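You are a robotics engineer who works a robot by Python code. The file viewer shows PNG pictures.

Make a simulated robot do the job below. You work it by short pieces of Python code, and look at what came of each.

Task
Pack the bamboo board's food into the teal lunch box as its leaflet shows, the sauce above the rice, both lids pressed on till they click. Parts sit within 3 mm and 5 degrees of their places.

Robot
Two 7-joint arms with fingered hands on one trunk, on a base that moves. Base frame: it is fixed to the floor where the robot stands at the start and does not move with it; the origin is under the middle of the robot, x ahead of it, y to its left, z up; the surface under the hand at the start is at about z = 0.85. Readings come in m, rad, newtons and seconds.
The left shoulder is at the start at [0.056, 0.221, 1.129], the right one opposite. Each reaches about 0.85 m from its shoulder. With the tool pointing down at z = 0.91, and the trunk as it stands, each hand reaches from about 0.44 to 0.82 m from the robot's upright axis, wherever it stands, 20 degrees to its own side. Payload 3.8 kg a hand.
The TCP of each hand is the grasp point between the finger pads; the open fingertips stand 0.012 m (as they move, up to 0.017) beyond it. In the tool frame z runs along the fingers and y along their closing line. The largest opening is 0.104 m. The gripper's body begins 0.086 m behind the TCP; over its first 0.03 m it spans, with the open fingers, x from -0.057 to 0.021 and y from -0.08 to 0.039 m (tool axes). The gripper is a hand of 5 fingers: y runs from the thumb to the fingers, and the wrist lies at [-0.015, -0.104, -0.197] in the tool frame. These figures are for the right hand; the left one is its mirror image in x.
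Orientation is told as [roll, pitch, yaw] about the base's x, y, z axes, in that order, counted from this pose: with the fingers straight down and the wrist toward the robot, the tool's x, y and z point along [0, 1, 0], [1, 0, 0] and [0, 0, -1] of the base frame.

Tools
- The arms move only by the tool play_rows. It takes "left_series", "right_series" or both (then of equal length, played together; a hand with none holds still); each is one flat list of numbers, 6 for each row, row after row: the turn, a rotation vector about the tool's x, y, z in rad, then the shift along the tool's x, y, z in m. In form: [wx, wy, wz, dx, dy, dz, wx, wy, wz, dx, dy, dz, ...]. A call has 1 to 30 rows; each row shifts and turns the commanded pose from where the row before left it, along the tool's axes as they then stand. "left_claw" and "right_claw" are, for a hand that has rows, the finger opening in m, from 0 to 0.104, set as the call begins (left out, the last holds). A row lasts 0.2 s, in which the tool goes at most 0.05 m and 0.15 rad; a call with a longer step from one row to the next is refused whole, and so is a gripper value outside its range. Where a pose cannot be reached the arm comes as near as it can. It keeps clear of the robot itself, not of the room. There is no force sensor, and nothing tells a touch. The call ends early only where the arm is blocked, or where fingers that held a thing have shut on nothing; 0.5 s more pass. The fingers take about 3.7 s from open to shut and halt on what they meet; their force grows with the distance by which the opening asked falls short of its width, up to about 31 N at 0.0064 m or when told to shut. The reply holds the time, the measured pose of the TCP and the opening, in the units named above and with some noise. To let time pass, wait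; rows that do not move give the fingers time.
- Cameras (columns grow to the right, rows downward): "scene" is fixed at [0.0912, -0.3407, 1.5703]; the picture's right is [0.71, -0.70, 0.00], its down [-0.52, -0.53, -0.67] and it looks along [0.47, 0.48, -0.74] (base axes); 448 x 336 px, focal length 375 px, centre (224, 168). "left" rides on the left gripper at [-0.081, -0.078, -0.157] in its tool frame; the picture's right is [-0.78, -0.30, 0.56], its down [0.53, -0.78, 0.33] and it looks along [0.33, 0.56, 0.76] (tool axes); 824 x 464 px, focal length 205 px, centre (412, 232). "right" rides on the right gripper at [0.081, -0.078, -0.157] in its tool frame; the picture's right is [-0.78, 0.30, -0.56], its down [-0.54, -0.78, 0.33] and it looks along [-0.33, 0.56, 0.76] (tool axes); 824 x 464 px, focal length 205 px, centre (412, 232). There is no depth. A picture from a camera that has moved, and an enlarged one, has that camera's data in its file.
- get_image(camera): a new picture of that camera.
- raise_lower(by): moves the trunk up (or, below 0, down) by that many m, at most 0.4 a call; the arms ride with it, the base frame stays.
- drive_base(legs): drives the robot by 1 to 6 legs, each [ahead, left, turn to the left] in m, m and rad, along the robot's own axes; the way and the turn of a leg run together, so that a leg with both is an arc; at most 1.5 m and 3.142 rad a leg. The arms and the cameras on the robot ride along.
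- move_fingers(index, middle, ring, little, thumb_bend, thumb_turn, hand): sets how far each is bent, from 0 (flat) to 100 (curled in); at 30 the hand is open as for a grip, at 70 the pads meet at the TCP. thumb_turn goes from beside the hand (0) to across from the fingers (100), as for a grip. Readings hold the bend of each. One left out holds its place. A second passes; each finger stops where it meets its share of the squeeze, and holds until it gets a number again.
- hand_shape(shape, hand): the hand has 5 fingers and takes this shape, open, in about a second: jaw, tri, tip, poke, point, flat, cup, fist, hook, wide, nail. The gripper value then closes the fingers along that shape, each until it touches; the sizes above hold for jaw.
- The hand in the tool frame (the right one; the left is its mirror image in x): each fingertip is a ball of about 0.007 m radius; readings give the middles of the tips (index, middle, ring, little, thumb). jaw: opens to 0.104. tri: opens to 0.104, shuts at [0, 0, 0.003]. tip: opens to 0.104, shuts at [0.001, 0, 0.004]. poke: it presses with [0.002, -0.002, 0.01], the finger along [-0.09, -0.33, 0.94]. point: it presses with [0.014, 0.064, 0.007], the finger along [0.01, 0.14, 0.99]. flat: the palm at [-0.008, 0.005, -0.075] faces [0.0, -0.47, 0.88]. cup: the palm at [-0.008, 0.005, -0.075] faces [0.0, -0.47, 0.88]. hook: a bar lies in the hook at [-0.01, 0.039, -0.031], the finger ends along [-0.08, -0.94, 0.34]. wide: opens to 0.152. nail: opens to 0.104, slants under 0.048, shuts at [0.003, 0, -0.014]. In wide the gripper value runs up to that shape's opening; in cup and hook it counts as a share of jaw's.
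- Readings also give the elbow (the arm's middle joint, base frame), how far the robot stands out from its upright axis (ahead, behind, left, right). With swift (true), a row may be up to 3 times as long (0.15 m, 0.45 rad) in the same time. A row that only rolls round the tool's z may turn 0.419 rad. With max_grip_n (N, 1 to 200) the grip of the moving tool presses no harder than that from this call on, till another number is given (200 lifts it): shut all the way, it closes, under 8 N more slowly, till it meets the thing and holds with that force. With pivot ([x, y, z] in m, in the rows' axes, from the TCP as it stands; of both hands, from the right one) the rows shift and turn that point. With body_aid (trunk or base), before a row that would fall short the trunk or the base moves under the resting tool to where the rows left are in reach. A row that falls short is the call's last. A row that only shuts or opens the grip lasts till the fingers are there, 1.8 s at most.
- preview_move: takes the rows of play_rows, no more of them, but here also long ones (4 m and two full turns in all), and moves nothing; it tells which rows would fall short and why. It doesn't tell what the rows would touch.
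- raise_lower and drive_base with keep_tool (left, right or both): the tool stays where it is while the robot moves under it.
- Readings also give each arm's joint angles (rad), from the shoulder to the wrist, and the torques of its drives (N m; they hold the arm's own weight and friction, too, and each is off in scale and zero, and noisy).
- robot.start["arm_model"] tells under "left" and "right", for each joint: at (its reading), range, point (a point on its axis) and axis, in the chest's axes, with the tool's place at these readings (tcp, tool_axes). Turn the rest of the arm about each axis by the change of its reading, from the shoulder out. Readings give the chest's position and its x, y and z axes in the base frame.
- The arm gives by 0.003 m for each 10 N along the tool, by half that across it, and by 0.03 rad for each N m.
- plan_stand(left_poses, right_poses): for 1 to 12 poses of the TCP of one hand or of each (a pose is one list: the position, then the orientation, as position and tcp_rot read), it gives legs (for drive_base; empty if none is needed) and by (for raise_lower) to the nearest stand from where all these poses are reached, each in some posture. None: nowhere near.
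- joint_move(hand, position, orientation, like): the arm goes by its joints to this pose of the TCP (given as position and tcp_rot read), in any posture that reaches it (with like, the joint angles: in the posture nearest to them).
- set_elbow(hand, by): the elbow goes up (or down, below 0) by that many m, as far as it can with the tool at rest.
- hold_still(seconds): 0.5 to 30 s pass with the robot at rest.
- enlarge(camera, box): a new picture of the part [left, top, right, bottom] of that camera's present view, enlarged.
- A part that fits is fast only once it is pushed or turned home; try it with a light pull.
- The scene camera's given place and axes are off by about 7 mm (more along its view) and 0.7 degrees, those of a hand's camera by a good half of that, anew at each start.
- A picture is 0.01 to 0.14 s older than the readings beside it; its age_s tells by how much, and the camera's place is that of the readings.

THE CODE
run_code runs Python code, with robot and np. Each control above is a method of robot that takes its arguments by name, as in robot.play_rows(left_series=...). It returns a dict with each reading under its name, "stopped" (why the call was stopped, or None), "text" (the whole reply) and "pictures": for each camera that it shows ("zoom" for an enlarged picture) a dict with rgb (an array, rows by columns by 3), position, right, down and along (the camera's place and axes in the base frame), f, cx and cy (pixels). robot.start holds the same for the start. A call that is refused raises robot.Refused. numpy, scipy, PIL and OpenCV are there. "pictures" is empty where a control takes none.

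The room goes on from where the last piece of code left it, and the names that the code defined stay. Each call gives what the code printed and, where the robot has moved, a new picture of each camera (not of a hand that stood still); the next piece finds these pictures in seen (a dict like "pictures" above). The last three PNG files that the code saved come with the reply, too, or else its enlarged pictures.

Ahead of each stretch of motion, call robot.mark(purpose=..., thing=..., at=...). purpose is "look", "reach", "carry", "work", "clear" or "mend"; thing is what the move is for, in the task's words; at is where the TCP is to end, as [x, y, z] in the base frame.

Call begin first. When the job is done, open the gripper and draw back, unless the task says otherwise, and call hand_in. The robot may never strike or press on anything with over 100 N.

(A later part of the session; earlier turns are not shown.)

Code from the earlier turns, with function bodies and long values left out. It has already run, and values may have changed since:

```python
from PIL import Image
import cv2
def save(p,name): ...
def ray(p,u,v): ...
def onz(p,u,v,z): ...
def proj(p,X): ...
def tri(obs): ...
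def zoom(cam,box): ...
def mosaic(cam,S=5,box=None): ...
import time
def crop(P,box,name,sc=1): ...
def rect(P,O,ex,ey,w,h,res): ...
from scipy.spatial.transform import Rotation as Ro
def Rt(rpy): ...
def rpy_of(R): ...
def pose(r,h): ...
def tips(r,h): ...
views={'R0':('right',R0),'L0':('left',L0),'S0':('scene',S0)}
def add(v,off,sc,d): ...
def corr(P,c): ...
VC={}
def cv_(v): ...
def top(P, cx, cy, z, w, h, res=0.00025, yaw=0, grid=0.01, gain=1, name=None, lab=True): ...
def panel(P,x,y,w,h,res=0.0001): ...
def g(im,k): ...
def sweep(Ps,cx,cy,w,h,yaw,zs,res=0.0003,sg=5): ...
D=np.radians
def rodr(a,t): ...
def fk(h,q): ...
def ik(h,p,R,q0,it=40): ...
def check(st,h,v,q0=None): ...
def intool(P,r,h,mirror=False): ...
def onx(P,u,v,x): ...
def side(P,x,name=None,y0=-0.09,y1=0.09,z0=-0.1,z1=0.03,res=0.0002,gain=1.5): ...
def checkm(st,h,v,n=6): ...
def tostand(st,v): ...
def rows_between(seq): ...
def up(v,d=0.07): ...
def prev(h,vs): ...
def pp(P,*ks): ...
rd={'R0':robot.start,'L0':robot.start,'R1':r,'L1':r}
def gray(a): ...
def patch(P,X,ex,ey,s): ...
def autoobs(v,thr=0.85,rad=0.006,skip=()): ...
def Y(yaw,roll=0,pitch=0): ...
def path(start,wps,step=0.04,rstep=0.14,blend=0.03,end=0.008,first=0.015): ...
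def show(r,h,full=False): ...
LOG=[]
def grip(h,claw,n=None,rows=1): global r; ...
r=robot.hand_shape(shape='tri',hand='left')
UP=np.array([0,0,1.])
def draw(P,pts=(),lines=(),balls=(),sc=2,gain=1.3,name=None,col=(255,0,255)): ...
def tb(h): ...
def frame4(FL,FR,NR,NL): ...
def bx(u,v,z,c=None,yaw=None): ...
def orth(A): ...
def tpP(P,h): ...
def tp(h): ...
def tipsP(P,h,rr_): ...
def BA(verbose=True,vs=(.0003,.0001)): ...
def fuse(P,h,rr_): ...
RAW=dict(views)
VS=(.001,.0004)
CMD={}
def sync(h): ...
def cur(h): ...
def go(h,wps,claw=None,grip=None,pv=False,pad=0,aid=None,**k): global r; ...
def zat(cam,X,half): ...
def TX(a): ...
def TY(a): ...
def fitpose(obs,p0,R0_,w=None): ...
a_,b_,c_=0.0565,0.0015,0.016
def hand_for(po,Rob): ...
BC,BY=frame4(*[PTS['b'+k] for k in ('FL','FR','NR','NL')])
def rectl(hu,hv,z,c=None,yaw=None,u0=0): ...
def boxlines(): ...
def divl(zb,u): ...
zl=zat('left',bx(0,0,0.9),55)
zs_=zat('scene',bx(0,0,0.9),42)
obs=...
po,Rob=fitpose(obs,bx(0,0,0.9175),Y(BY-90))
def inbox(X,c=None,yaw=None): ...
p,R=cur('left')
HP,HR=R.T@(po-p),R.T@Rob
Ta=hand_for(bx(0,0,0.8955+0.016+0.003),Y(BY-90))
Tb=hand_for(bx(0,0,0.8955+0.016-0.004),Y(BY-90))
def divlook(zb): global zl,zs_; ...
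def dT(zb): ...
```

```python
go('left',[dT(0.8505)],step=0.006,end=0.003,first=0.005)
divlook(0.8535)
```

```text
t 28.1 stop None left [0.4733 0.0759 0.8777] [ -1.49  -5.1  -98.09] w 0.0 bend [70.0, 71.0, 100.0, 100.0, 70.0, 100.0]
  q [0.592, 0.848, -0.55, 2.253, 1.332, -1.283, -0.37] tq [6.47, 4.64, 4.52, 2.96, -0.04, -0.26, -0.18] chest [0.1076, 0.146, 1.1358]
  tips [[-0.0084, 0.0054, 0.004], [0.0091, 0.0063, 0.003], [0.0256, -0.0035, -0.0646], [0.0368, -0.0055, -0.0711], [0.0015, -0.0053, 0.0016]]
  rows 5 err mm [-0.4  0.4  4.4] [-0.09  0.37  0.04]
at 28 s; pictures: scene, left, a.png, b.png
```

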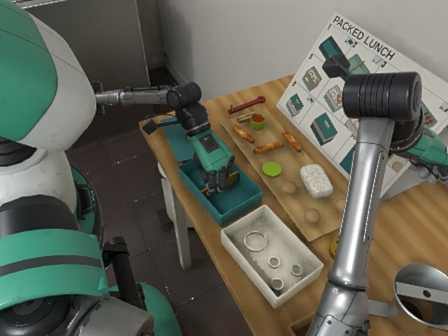

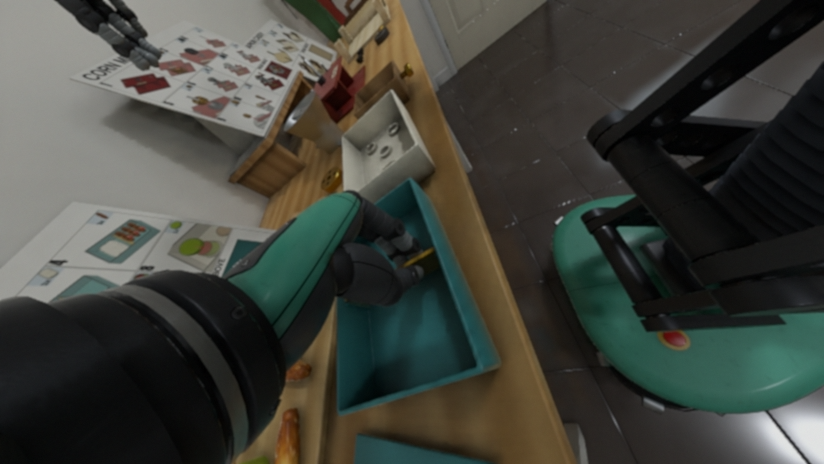

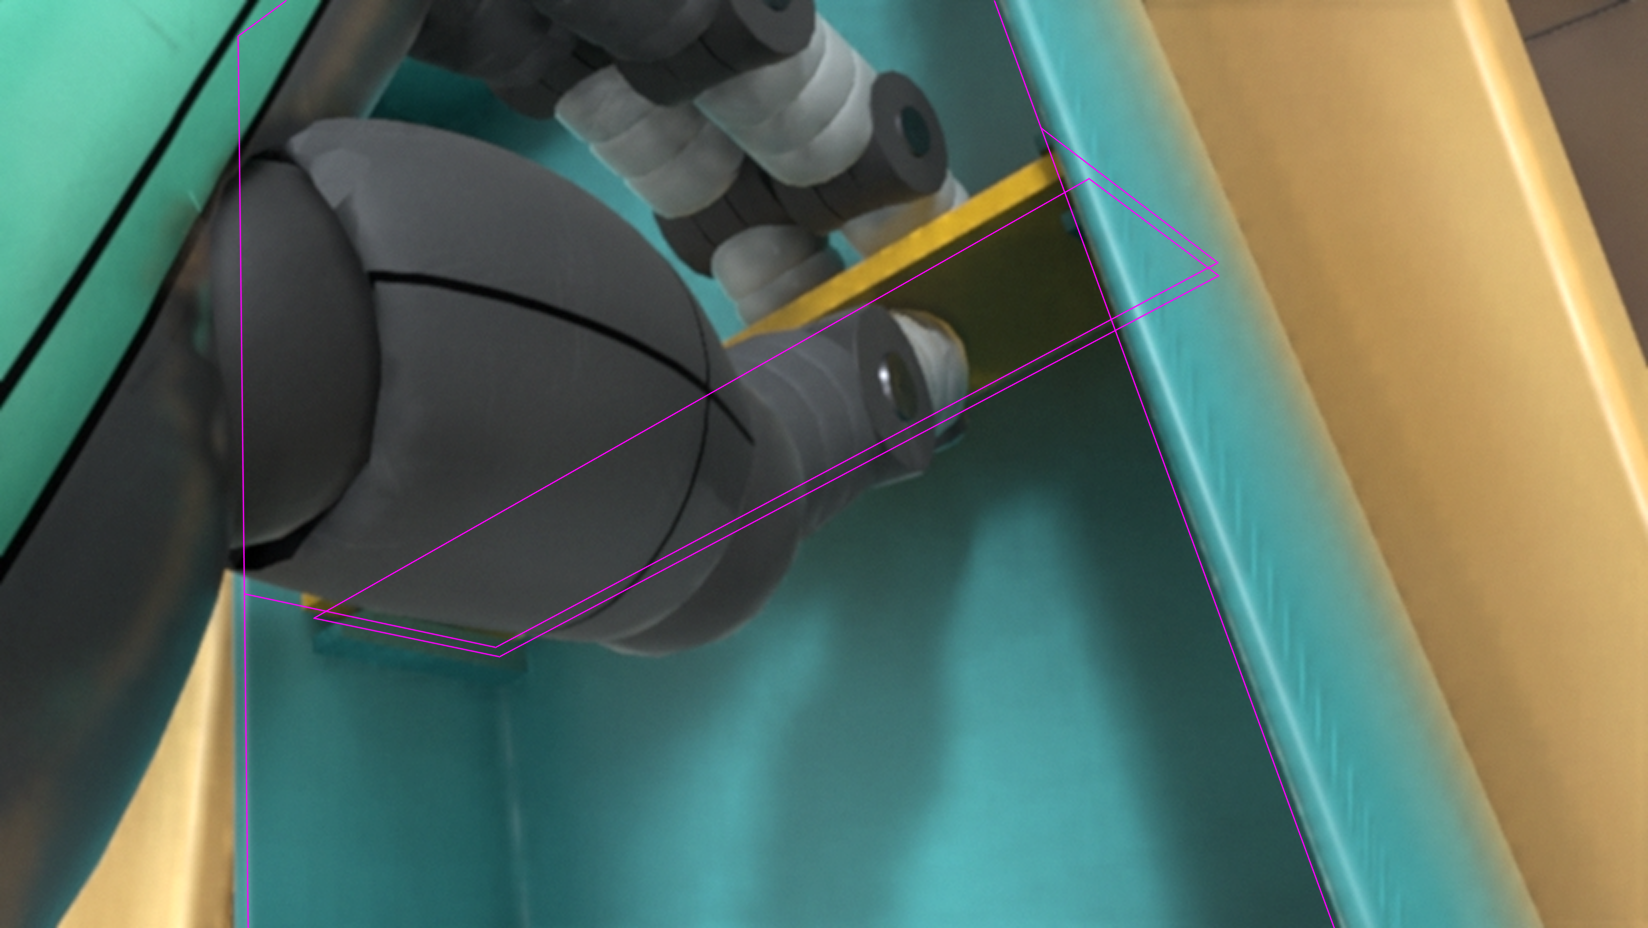

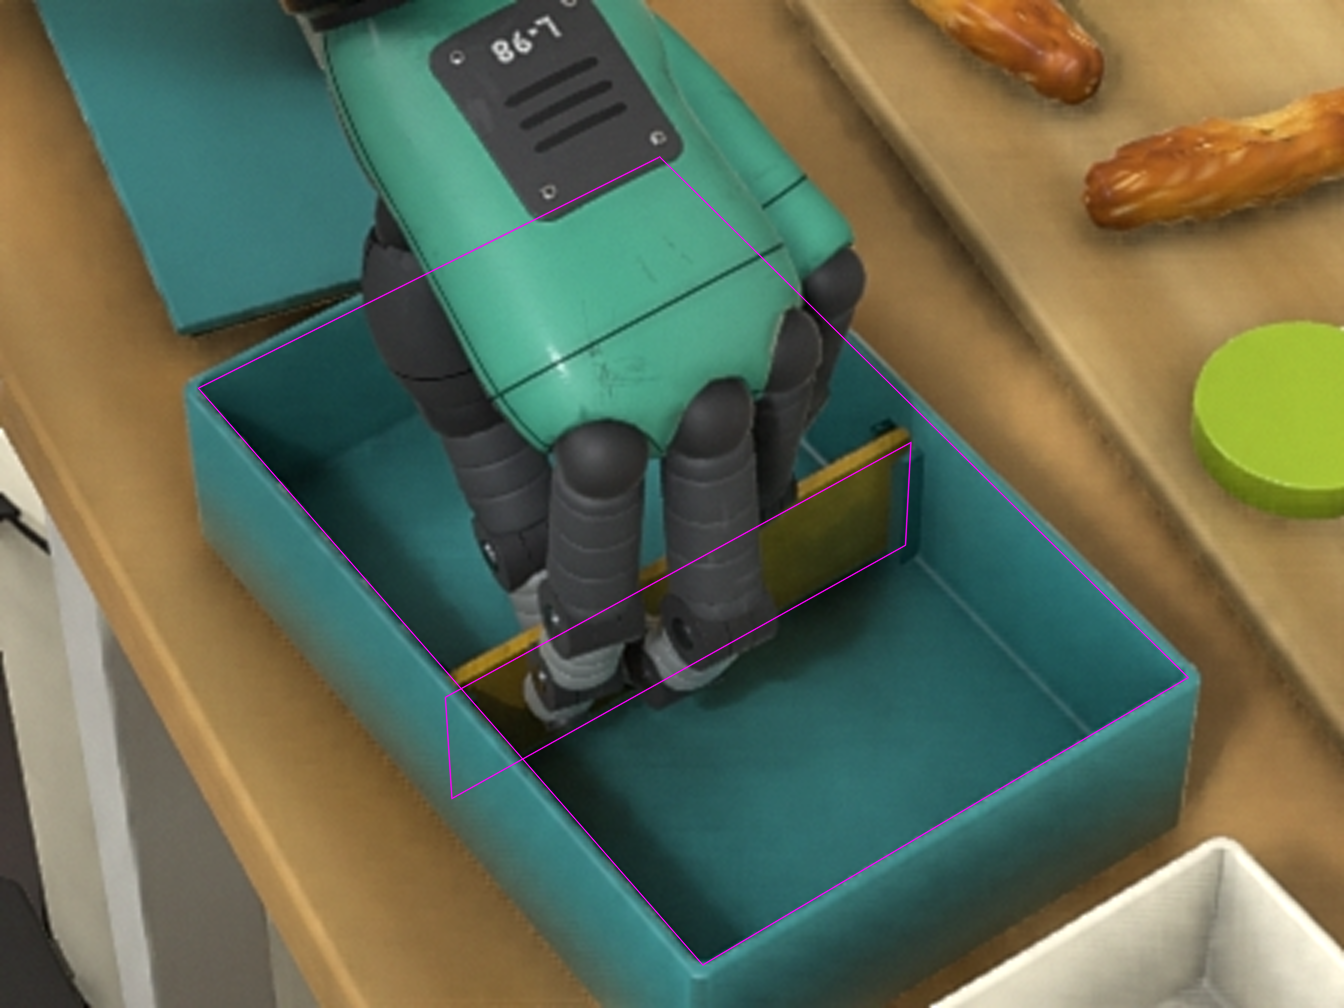

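```python
def samp(P,M,X):
    uv=(proj(P,X)-0.5).astype(np.float32)
    return cv2.remap(M,uv[...,0],uv[...,1],cv2.INTER_LINEAR,borderValue=255)
from scipy import ndimage as ndi
def ricemask(P,c):
    hsv=cv2.cvtColor(P['rgb'],cv2.COLOR_RGB2HSV);m=(cv2.GaussianBlur(hsv[...,1],(0,0),1)<85)
    m=ndi.binary_opening(m,iterations=2);lab,_=ndi.label(m);u,v=proj(P,c).astype(int)
    return ndi.binary_fill_holes(lab==lab[v,u]).astype(np.uint8)*255
RC=np.array([0.6685,-0.0835,0.88]);RY=-30
vs_=['R0','L0','S0','R1','L1','L2','L3'];Ps=[cv_(v) for v in vs_];Ms=[ricemask(P,RC) for P in Ps]
def hull(Ps,Ms,c,yaw,zs,hu=0.055,hv=0.04,res=0.00025):
    U,V=np.meshgrid(np.arange(-hu,hu,res),np.arange(hv,-hv,-res));a=D(yaw);out=[]
    for z_ in zs:
        X=np.stack([c[0]+V*np.cos(a)+U*np.sin(a),c[1]+V*np.sin(a)-U*np.cos(a),U*0+z_],-1)
        out.append(np.min([samp(P,M,X) for P,M in zip(Ps,Ms)],0)>127)
    return U,V,out
zs=[0.866,0.870,0.874,0.878,0.882,0.886,0.889]
U,V,Hs=hull(Ps,Ms,RC,RY,zs)
im=top(Ps[0],RC[0],RC[1],0.88,0.11,0.08,0.0000833,yaw=D(RY))
for z_,H_,col in zip(zs,Hs,[(0,0,0),(0,0,255),(0,160,255),(0,200,0),(255,0,0),(255,0,255),(255,160,0)]):
    print(z_,U[H_].min().round(4),U[H_].max().round(4),V[H_].min().round(4),V[H_].max().round(4),cv2.minAreaRect(np.stack([U[H_],V[H_]],1).astype(np.float32)*1000))
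    cs,_=cv2.findContours(H_.astype(np.uint8),0,1);cv2.polylines(im,[c*3 for c in cs],True,col,2)
Image.fromarray(im).save('a.png')
Z,C=sweep([cv_(v) for v in ('R0','L1','L2')],0.66,-0.0,0.03,0.03,0.01,np.arange(0.855,0.87,0.0002),sg=15);print('board',np.median(Z))
rows=[]
for (x,y,a) in [(0.6755,0.159,-3),(0.683,0.074,-24-90),(0.746,0.048,-18+180)]:
    rows.append(np.hstack([top(cv_(v),x,y,0.87,0.11,0.05,0.00017,yaw=np.radians(a),gain=1.3) for v in ('L1','L2','L3')]))
Image.fromarray(np.vstack(rows)).save('b.png')
```

```text
0.866 -0.045 0.0435 -0.024 0.0372 ((-0.8628005981445312, 6.5152435302734375), (61.19668960571289, 88.35530090332031), 88.21009063720703)
0.87 -0.0462 0.0453 -0.0253 0.0357 ((-0.5221786499023438, 5.253021240234375), (60.93512725830078, 91.55545043945312), 89.36341094970703)
0.874 -0.0472 0.0463 -0.0263 0.0342 ((-0.518096923828125, 4.035713195800781), (60.43704605102539, 93.54212951660156), 89.22578430175781)
0.878 -0.048 0.0468 -0.027 0.0327 ((-0.6250038146972656, 2.8749961853027344), (94.74998474121094, 59.74999237060547), 0.0)
0.882 -0.0467 0.0455 -0.028 0.0312 ((-0.7184486389160156, 1.7178287506103516), (59.13931655883789, 92.17694854736328), 89.43830108642578)
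0.886 -0.045 0.0438 -0.0288 0.0292 ((-0.625, 0.25), (88.75, 58.0), 0.0)
0.889 -0.0432 0.042 -0.0295 0.0275 ((-0.835662841796875, -1.0907516479492188), (56.91078567504883, 85.0105209350586), 88.53119659423828)
board 0.8667999999999987
at 28 s; pictures: a.png, b.png
```

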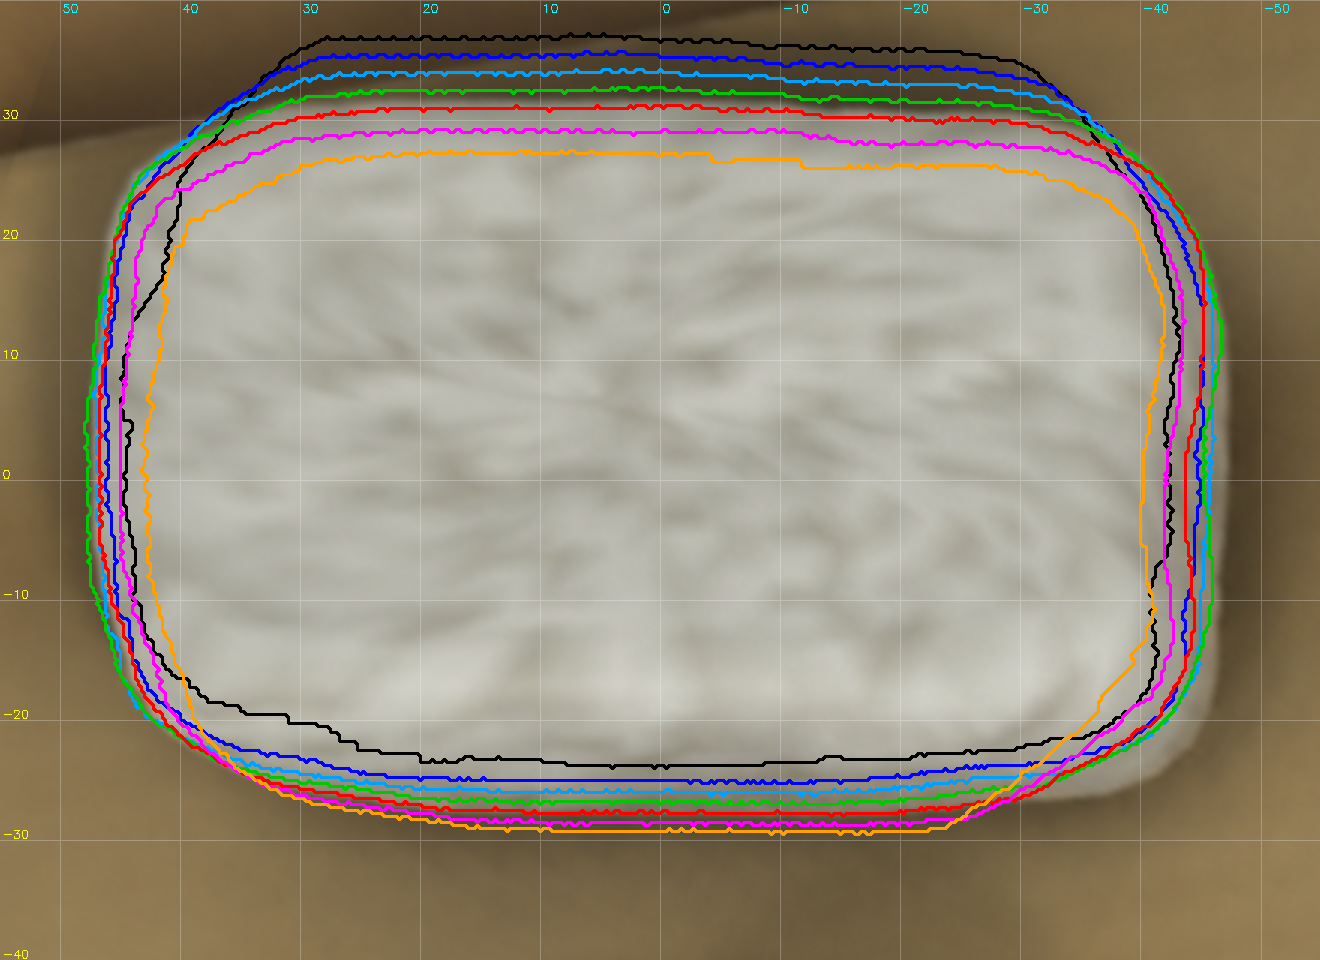

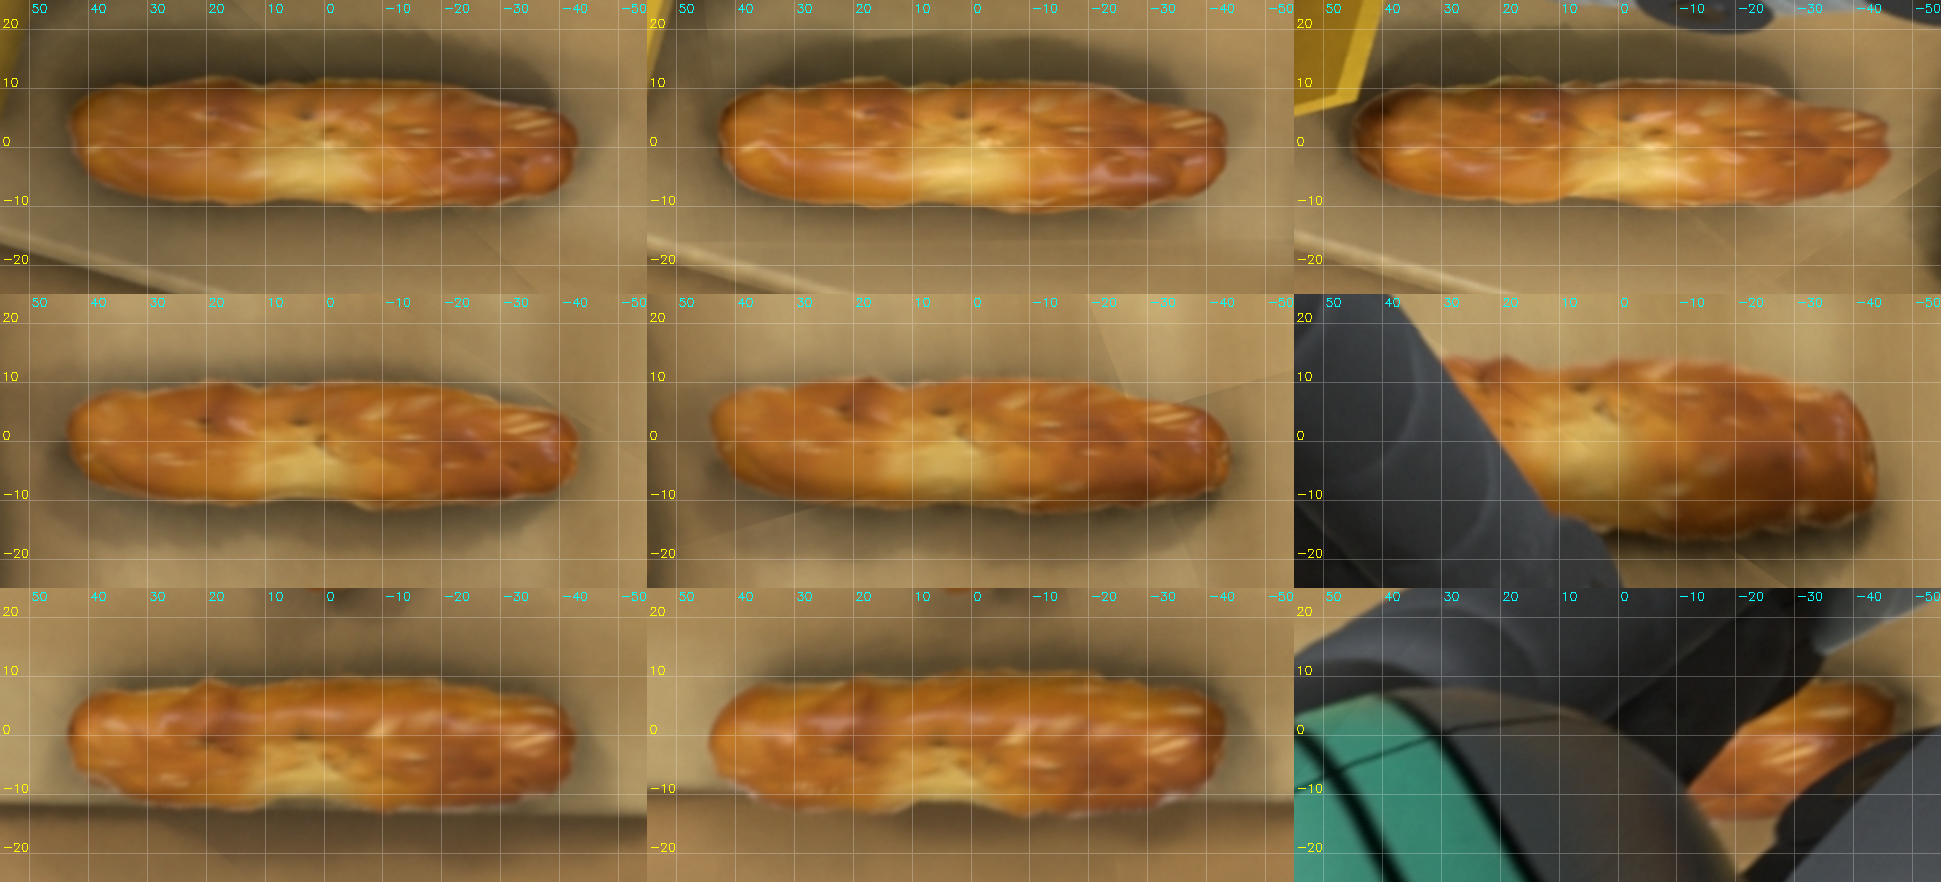

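```python
def go(h,wps,claw=None,grip=None,pv=False,pad=0,pre=0,aid=None,**k):
    global r
    seq=path(CMD[h],wps,**k);rows=[0.]*6*pre+rows_between(seq)+[0.]*6*pad
    a={h+'_series':rows}
    t=robot.preview_move(**a)['text']
    if pv or ('every row is in reach' not in t and not aid):
        print(len(rows)//6,t)
        if pv: return
        raise RuntimeError('not in reach')
    if claw is not None: a[h+'_claw']=claw
    if grip is not None: a['max_grip_n']=grip
    if aid: a['body_aid']=aid
    r=robot.play_rows(**a);LOG.append({k:v for k,v in r.items() if k!='pictures'});show(r,h)
    CMD[h]=seq[-1]
    if r['stopped']: sync(h)
    p,R=cur(h)
    print('  rows',len(rows)//6,'err mm',((p-wps[-1][0])*1000).round(1),np.degrees(Ro.from_matrix(R@wps[-1][1].T).as_rotvec()).round(2))
RCc=bx(-0.0006,0.0018,0.8825,RC,-30);RYc=-30.5;RR=Y(RYc-90+31)
p,R=CMD['left']
robot.mark(purpose='clear',thing='divider',at=list(p+UP*0.055))
go('left',[(p+UP*0.055,R)],claw=0.06,pre=2,step=0.03,first=0.008,end=0.03)
robot.mark(purpose='reach',thing='rice',at=list(RCc))
go('left',[(RCc+UP*0.04,RR)],claw=0.104,step=0.04,first=0.03,end=0.01)
r=robot.hand_shape(shape='tip',hand='left');show(r,'left')
```

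```text
t 31.3 stop None left [0.475  0.0773 0.928 ] [ -1.55  -4.93 -97.86] w 0.0591 bend [47.0, 47.0, 95.0, 96.0, 49.0, 100.0]
  q [0.71, 0.831, -0.508, 2.276, 1.414, -1.388, -0.284] tq [9.86, 2.95, 6.94, 3.78, 0.35, 0.56, 0.01] chest [0.1078, 0.1452, 1.1355]
  tips [[-0.0088, 0.0374, 0.0041], [0.0083, 0.0373, 0.0029], [0.0253, -0.0065, -0.0547], [0.0356, -0.0089, -0.0621], [-0.0002, -0.0378, 0.0015]]
  rows 6 err mm [ 1.6  1.6 -0.7] [0.08 0.4  0.1 ]
t 33.5 stop None left [ 0.6697 -0.0853  0.9228] [ -0.34   0.34 -89.61] w 0.1022 bend [32.0, 31.0, 95.0, 96.0, 33.0, 97.0]
  q [1.288, 0.215, -0.778, 1.141, 1.182, -1.381, -0.534] tq [16.88, 0.03, 6.78, 5.72, 0.36, 0.49, 0.08] chest [0.1079, 0.1449, 1.1355]
  tips [[-0.0095, 0.0537, 0.003], [0.0073, 0.0586, 0.0047], [0.0253, -0.0065, -0.0547], [0.0356, -0.0089, -0.0621], [-0.0004, -0.0591, 0.0017]]
  rows 9 err mm [-1.1 -1.  -0. ] [ 0.31  0.3  -0.07]
t 34.4 stop None left [ 0.6697 -0.0848  0.9227] [ -0.23   0.23 -89.61] w 0.1039 bend [30.0, 91.0, 95.0, 96.0, 30.0, 97.0]
  q [1.285, 0.218, -0.778, 1.148, 1.18, -1.379, -0.532] tq [17.52, -0.52, 7.21, 5.51, 0.37, 0.49, 0.06] chest [0.1079, 0.1451, 1.1355]
  tips [[-0.0006, 0.0588, 0.0024], [0.0082, -0.0033, -0.0429], [0.0253, -0.0065, -0.0547], [0.0356, -0.0089, -0.0621], [-0.0004, -0.0591, 0.0017]]
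at 34 s; pictures: scene, left
```

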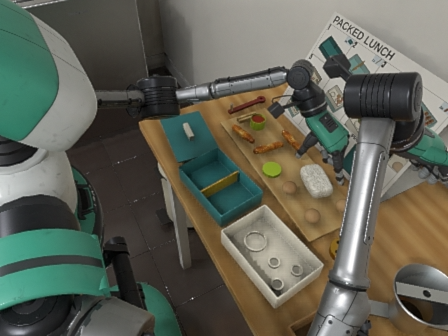

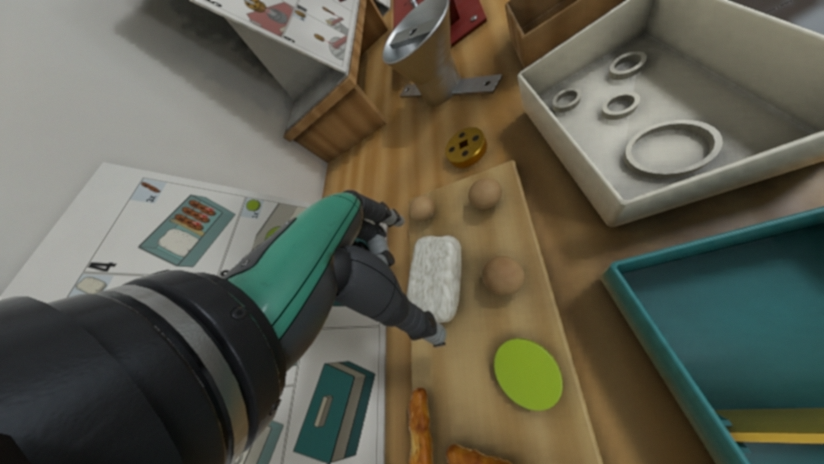

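```python
def newview(name,h,S,box,ba=True):
    P=mosaic(h,S,box);RAW[name]=(h,P);rd[name]=r;views[name]=(h,fuse(P,h,r));autoobs(name)
    if ba: BA(False,VS);print(VC[name]*1000)
    return cv_(name)
L5=newview('L5','left',4,[60,0,824,464])
vs_=['R0','L0','S0','R1','L1','L2','L3'];Ps=[cv_(v) for v in vs_]+[L5]
m5=ricemask(L5,RC);Ms=Ms[:7]+[m5]
U,V,Hs=hull(Ps,Ms,RCc,RYc,zs)
im=top(L5,RCc[0],RCc[1],0.879,0.11,0.08,0.0000833,yaw=D(RYc))
for z_,H_,col in zip(zs,Hs,[(0,0,0),(0,0,255),(0,160,255),(0,200,0),(255,0,0),(255,0,255),(255,160,0)]):
    print(z_,U[H_].min().round(4),U[H_].max().round(4),V[H_].min().round(4),V[H_].max().round(4))
    cs,_=cv2.findContours(H_.astype(np.uint8),0,1);cv2.polylines(im,[c*3 for c in cs],True,col,2)
Image.fromarray(im).save('a.png')
```

```text
L5 [('p03', 0.3), ('p09', 1.0), ('p15', 1.1), ('p16', 0.9), ('y1', 1.0), ('y2', 1.0), ('y3', 1.0), ('y4', 1.0), ('st2', 1.0)]
scene [ 0.0048  0.0125  0.0045 -0.0024  0.0017  0.0069] [0.0013 0.0014 0.0012 0.0013 0.0012 0.001 ]
left [-0.0035  0.0074 -0.0015 -0.0015  0.0016 -0.0021] [0.001  0.0008 0.001  0.0004 0.0005 0.0006]
right [ 0.0059 -0.0024  0.0035 -0.0018 -0.     -0.005 ] [0.0015 0.0012 0.0012 0.0007 0.0006 0.0007]
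pt sd [0.0006 0.0006 0.0009] cost 59.257935742703495
[ 0.3595  0.0838  0.6115  0.2775 -0.2607 -0.1959]
0.866 -0.0447 0.0438 -0.0255 0.0355
0.87 -0.046 0.0458 -0.0268 0.034
0.874 -0.0467 0.0465 -0.0278 0.0327
0.878 -0.0475 0.047 -0.0285 0.0312
0.882 -0.0465 0.0458 -0.0295 0.0297
0.886 -0.0445 0.044 -0.0303 0.0277
0.889 -0.0427 0.0423 -0.031 0.0257
at 34 s; pictures: a.png
```

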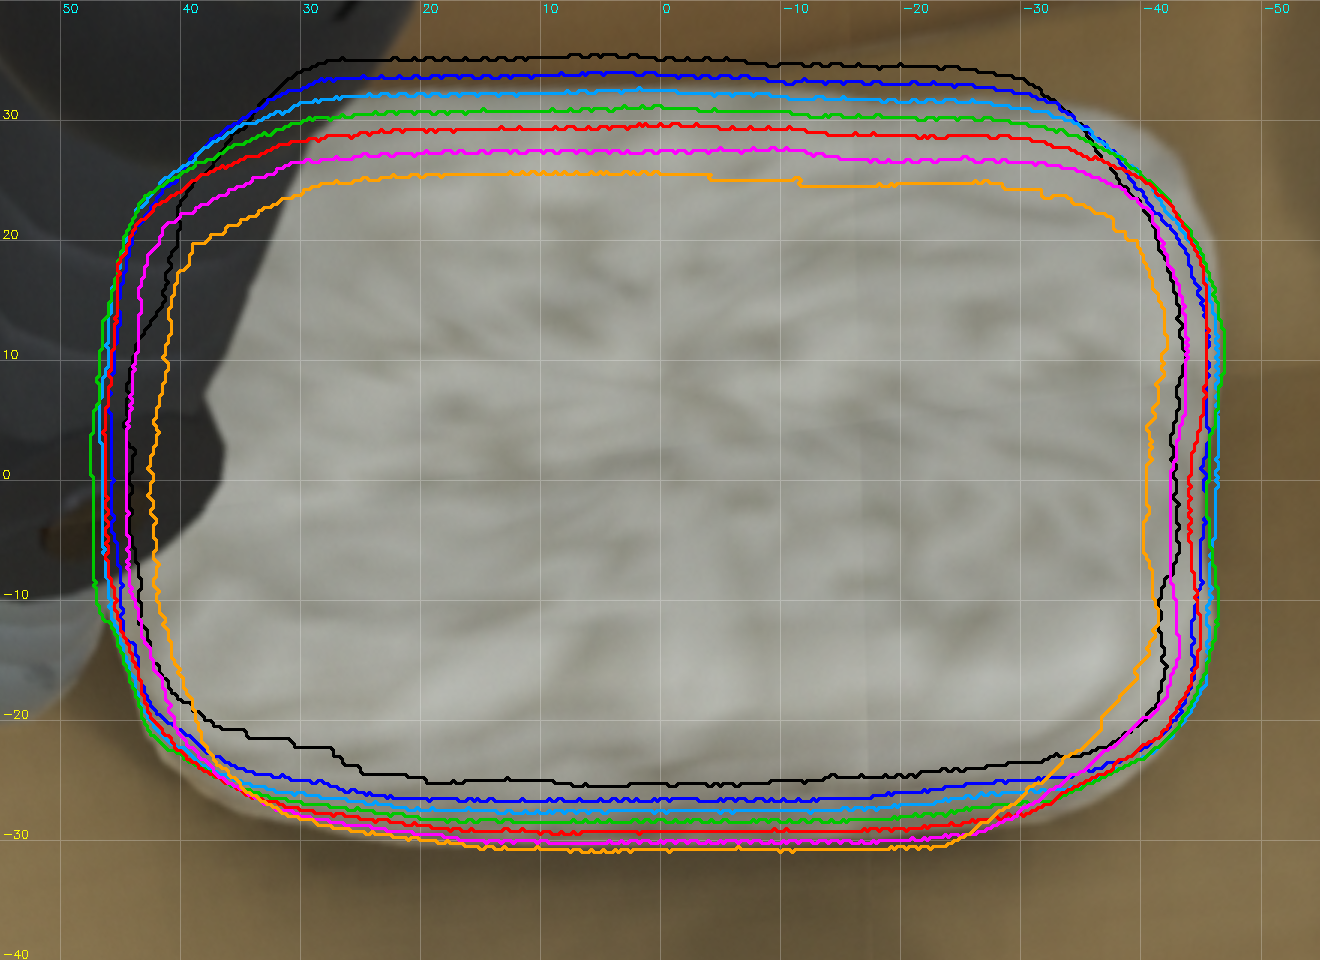

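```python
Gr=RCc+[-0.0,0.0003,-0.0005]
go('left',[(Gr,RR)],step=0.012,end=0.004,first=0.01)
def look(h,X=None,hh=55,hs=30,balls=False,**k):
    global zl,zs_
    X=cur(h)[0] if X is None else X
    zl=zat(h,X,hh);a=draw(zl,sc=1.5,balls=tb(h) if balls else (),**k)
    zs_=zat('scene',X,hs);b=draw(zs_,sc=696/336,**k)
    return np.hstack([a[:,120:-120],b])
a=look('left')
grip('left',0.0,8,rows=2)
b=look('left');Image.fromarray(np.vstack([a,b])).save('a.png')
```

```text
t 35.9 stop None left [ 0.6688 -0.0825  0.8813] [ -0.23   0.23 -89.61] w 0.0988 bend [30.0, 93.0, 95.0, 96.0, 30.0, 97.0]
  q [1.22, 0.22, -0.791, 1.134, 1.159, -1.316, -0.572] tq [16.87, -0.18, 7.08, 5.86, 0.37, 0.48, 0.09] chest [0.1078, 0.1451, 1.1355]
  tips [[-0.0001, 0.059, 0.0025], [0.009, -0.0047, -0.047], [0.0253, -0.0065, -0.0547], [0.0356, -0.0089, -0.0621], [-0.0006, -0.0607, 0.0021]]
  rows 5 err mm [-1.4  0.4 -1.1] [ 0.25  0.22 -0.05]
t 37.7 stop None left [ 0.6706 -0.083   0.8808] [ -0.23   0.23 -89.5 ] w 0.0847 bend [40.0, 98.0, 100.0, 100.0, 39.0, 99.0]
  q [1.218, 0.222, -0.791, 1.134, 1.159, -1.316, -0.572] tq [16.57, -1.16, 6.54, 5.84, 0.49, 0.56, 0.01] chest [0.1079, 0.1453, 1.1355]
  tips [[-0.0005, 0.0438, 0.0049], [0.0097, -0.0033, -0.0551], [0.0251, -0.0071, -0.0622], [0.0361, -0.0078, -0.068], [0.0003, -0.045, 0.0037]]
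at 38 s; pictures: scene, left, a.png
```

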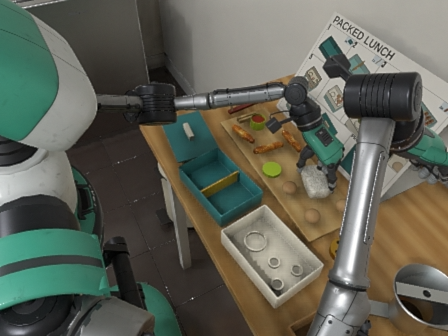

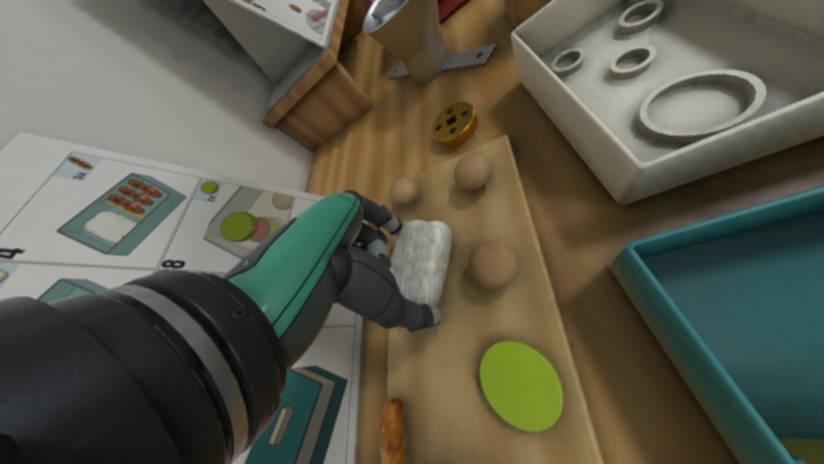

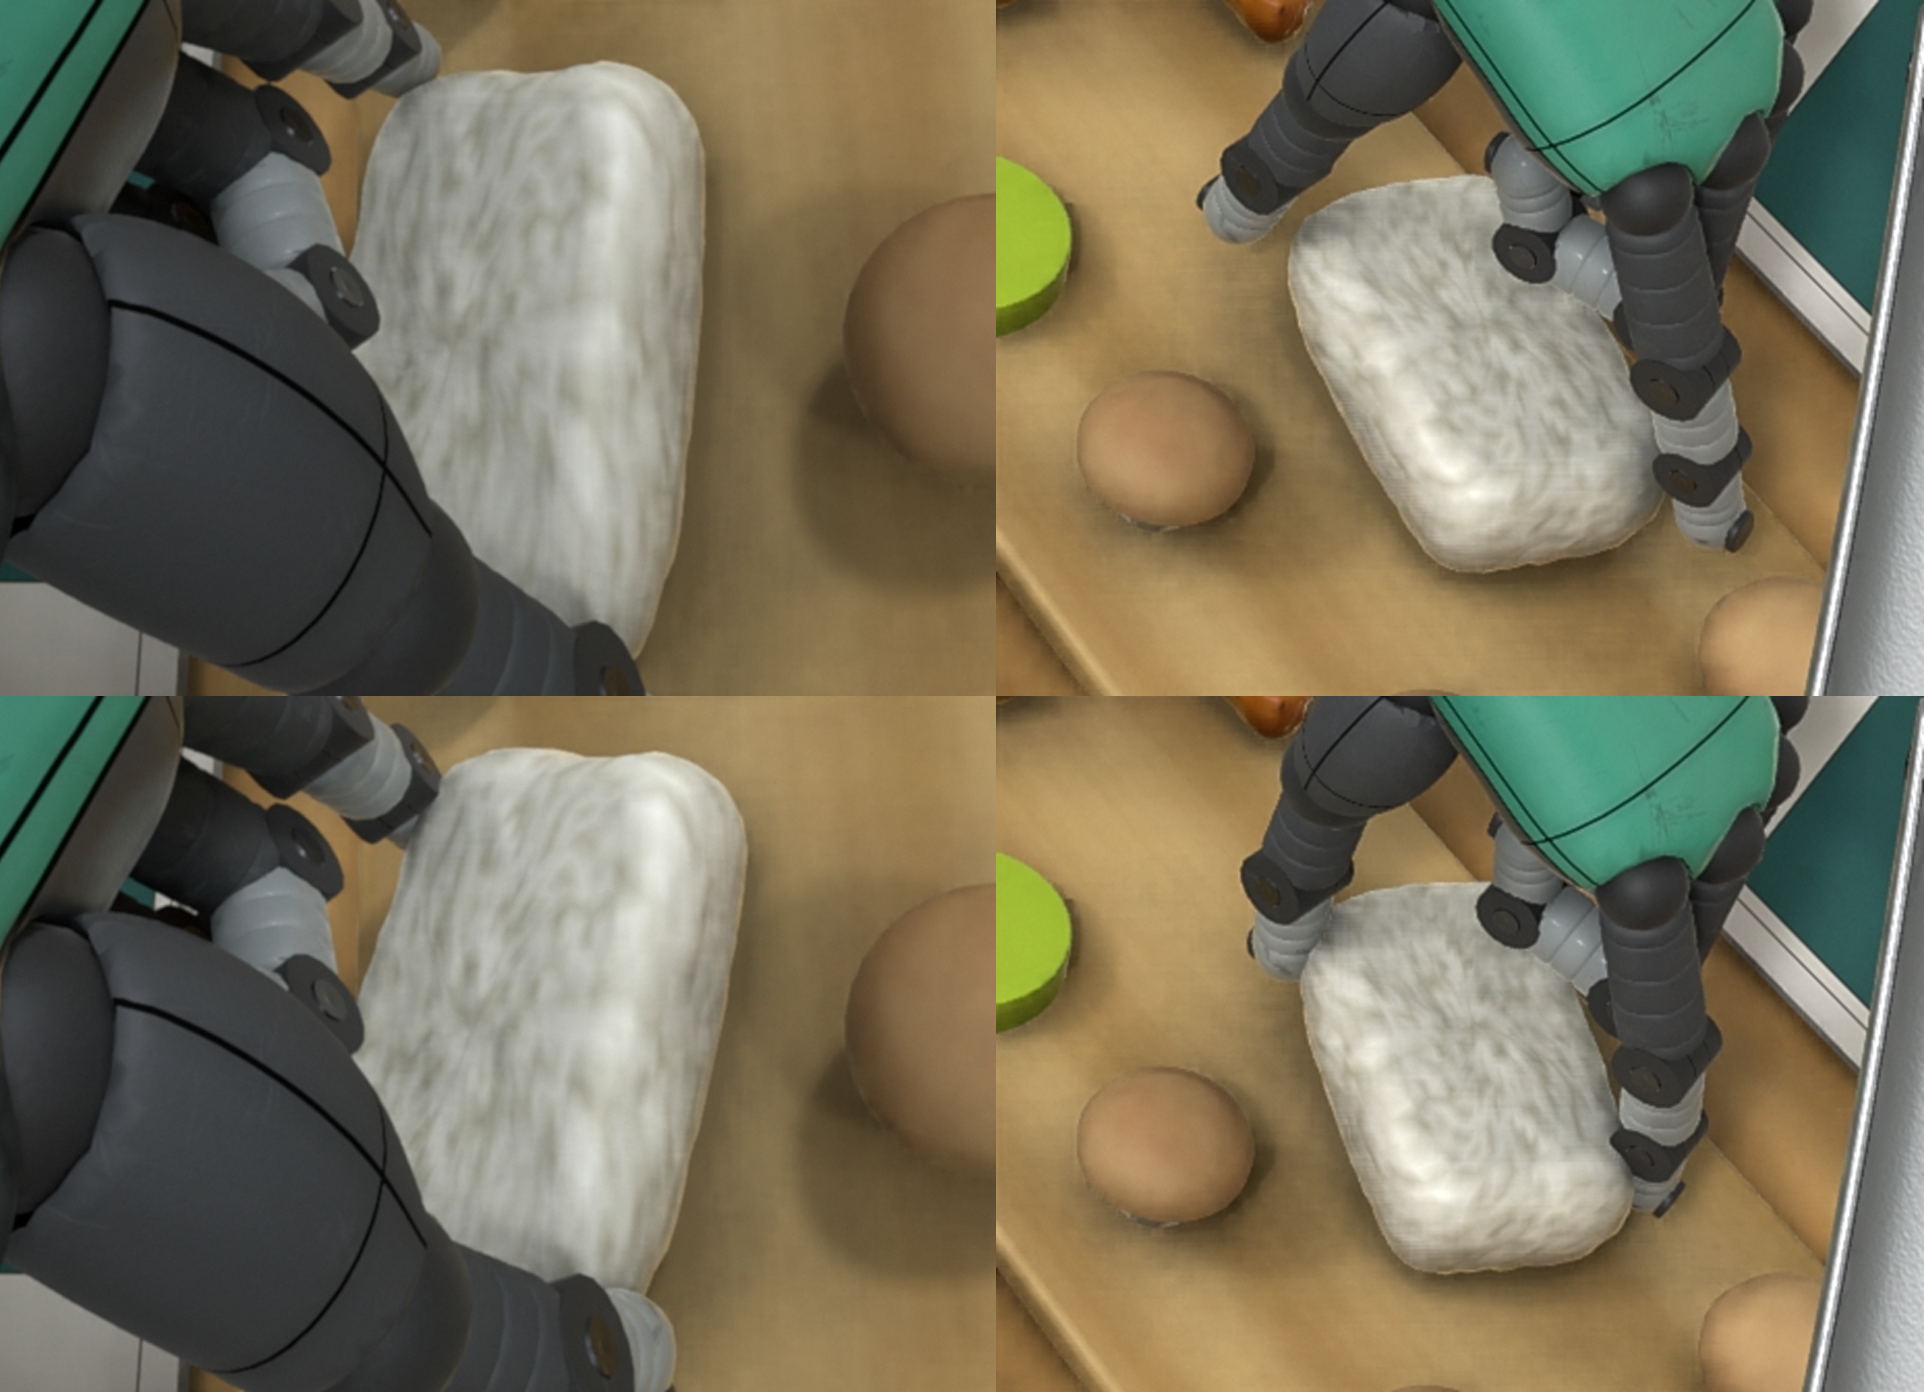

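```python
# textured 3-D model of the rice top, for pose tracking
def mkmodel(Ps,c,yaw,hu,hv,zs,res=0.0004,inside=None,sg=4):
    Z,C=sweep(Ps,c[0],c[1],2*hu,2*hv,D(yaw),zs,res=res,sg=sg)
    Z=cv2.GaussianBlur(ndi.median_filter(Z,15),(0,0),3)
    U,V=np.meshgrid(-hu+np.arange(Z.shape[1])*res,hv-np.arange(Z.shape[0])*res)
    M=np.stack([V,-U,Z-c[2]],-1)
    X=c+M@rodr([0,0,1],D(yaw)).T
    T=np.mean([bp(samp(P,P['rgb'],X)) for P in Ps],0)
    return dict(M=M,T=T,m=inside(U,V))
def bp(a,s=1.5):
    a=np.log(a.astype(np.float32)[...,1]+8);a=cv2.GaussianBlur(a,(0,0),s)-cv2.GaussianBlur(a,(0,0),6)
    return a/np.sqrt(cv2.GaussianBlur(a*a,(0,0),6)+2e-5)
from scipy.optimize import minimize
def track(mod,Ps,c,R0_,dof=6,rng_=0.006,ar=12):
    T=mod['T'];m=mod['m']
    def pose_(x): return c+x[:3]*1e-3,Ro.from_rotvec(np.radians(x[3:])).as_matrix()@R0_
    def sc(x,each=False):
        p,R=pose_(x);X=p+mod['M']@R.T
        s=[float((bp(samp(P,P['rgb'],X))*T)[m].mean()/np.sqrt((T[m]**2).mean())) for P in Ps]
        return np.round(s,2) if each else -sum(s)
    gr=np.arange(-rng_,rng_+1e-6,0.0012)*1e3
    cand=sorted([(sc(np.array([a,b,0,0,0,t])),a,b,t) for a in gr for b in gr for t in np.arange(-ar,ar+0.1,2)])[:3]
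    ix=[0,1,5] if dof==3 else list(range(6));best=None
    for _,a,b,t in cand:
        x=np.array([a,b,0,0,0,t],float)
        def f(y): z=x.copy();z[ix]=y;return sc(z)
        s=minimize(f,x[ix],method='Nelder-Mead',options=dict(xatol=0.03,fatol=1e-4,initial_simplex=np.vstack([x[ix],x[ix]+np.eye(len(ix))*0.8])))
        x[ix]=s.x
        if best is None or s.fun<best[0]: best=(s.fun,x.copy())
    print('track',best[1].round(2),sc(best[1],True))
    return pose_(best[1])
RC0=np.array([RCc[0],RCc[1],0.8765])
RM=mkmodel([cv_(v) for v in ('R0','L1','S0','R1')],RC0,RYc,0.046,0.027,np.arange(0.878,0.895,0.0004),inside=lambda U,V:(np.abs(U/0.038)**4+np.abs(V/0.021)**4)<1)
track(RM,[L5],RC0,rodr([0,0,1],D(RYc)),3,0.0012,2)
a=look('left',hh=70,balls=True);Image.fromarray(a).save('a.png')
t=time.time();po,Rob=track(RM,[zl,zs_],RC0,rodr([0,0,1],D(RYc-8)),6,0.005,6);print(time.time()-t)
print([(Rob.T@(x-po)*1000).round(1) for x in tips(r,'left')[[0,4]]])
```

```text
track [ 0.13 -0.16  0.    0.    0.    0.04] [0.82]
track [-3.25  0.8  -0.14  1.44  1.29  0.42] [0.65 0.7 ]
2.943690299987793
[array([ 29.6, -32.3,   0.5]), array([-25.2,  37.6,  -0.1])]
at 38 s; pictures: a.png
```

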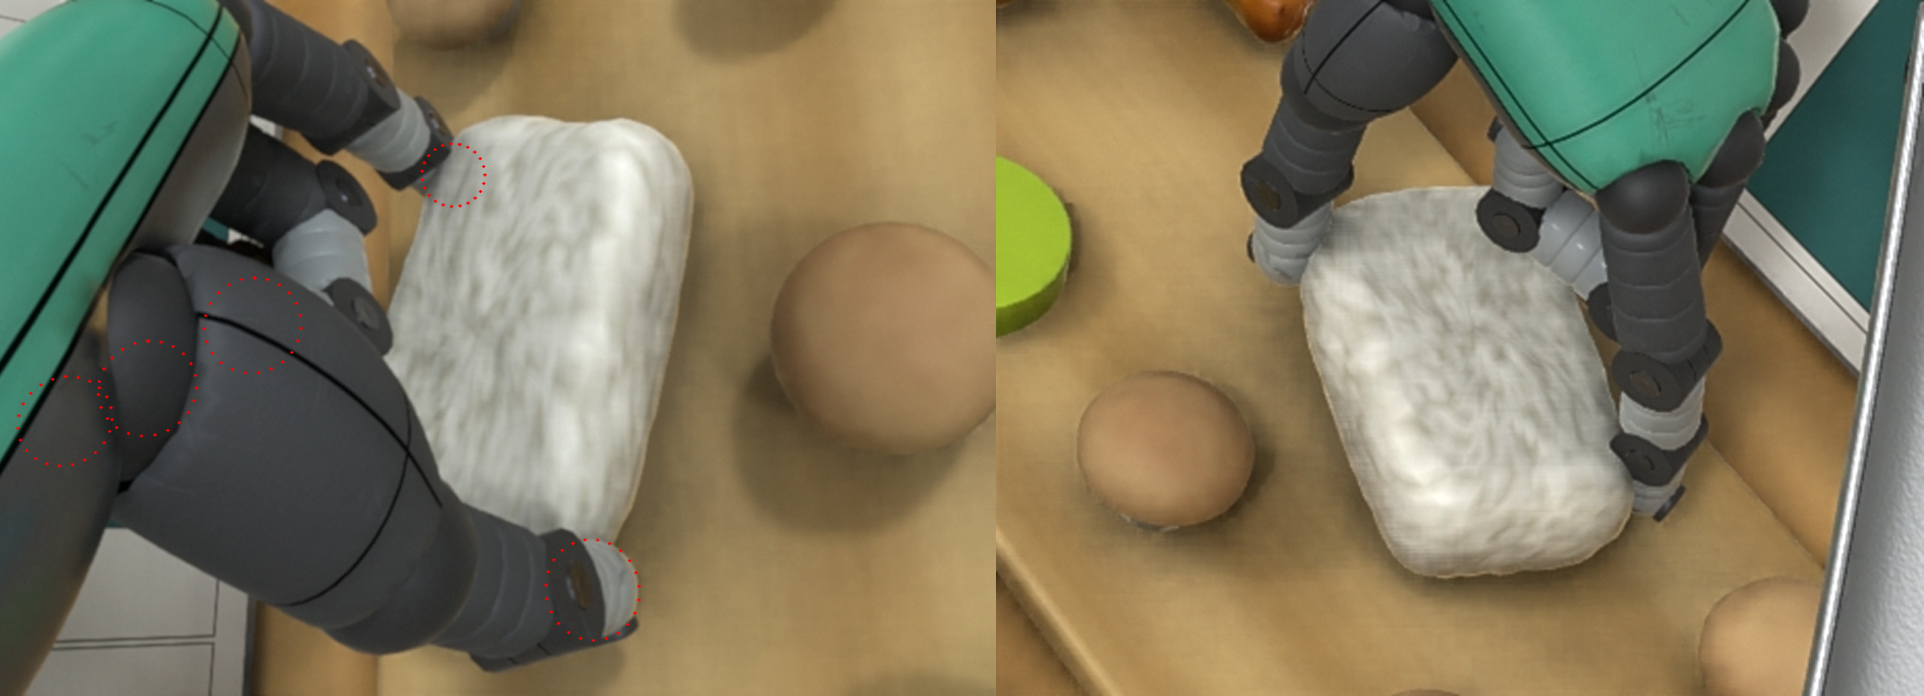

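```python
robot.mark(purpose='carry',thing='rice',at=list(bx(-0.0445,0,0.874)))
go('left',[(Gr+UP*0.016,RR)],step=0.005,end=0.005,first=0.004)
a=look('left',hh=70,balls=True);Image.fromarray(a).save('a.png')
po,Rob=track(RM,[zl,zs_],po+UP*0.016,Rob,6,0.004,6)
print([(Rob.T@(x-po)*1000).round(1) for x in tips(r,'left')[[0,4]]],Ro.from_matrix(Rob).as_euler('xyz',degrees=True))
```

```text
t 39.0 stop None left [ 0.6717 -0.0843  0.8966] [ -0.23   0.23 -89.5 ] w 0.0411 bend [55.0, 99.0, 100.0, 100.0, 53.0, 100.0]
  q [1.246, 0.215, -0.782, 1.127, 1.164, -1.34, -0.564] tq [17.12, -0.97, 7.08, 5.48, 0.36, 0.16, 0.0] chest [0.1078, 0.1452, 1.1355]
  tips [[0.0, 0.0253, 0.0048], [0.0091, -0.0032, -0.056], [0.0251, -0.0058, -0.0632], [0.0362, -0.0071, -0.0685], [-0.0006, -0.0261, 0.0024]]
  rows 4 err mm [ 1.3 -0.4 -1.2] [0.17 0.2  0.03]
track [-2.78  4.35  1.65  1.22 -2.62  4.86] [0.04 0.13]
[array([ 23.2, -21.8,  -1. ]), array([-5.8, 20.7, -0.8])] [  2.8442   0.4877 -33.1583]
at 39 s; pictures: scene, left, a.png
```

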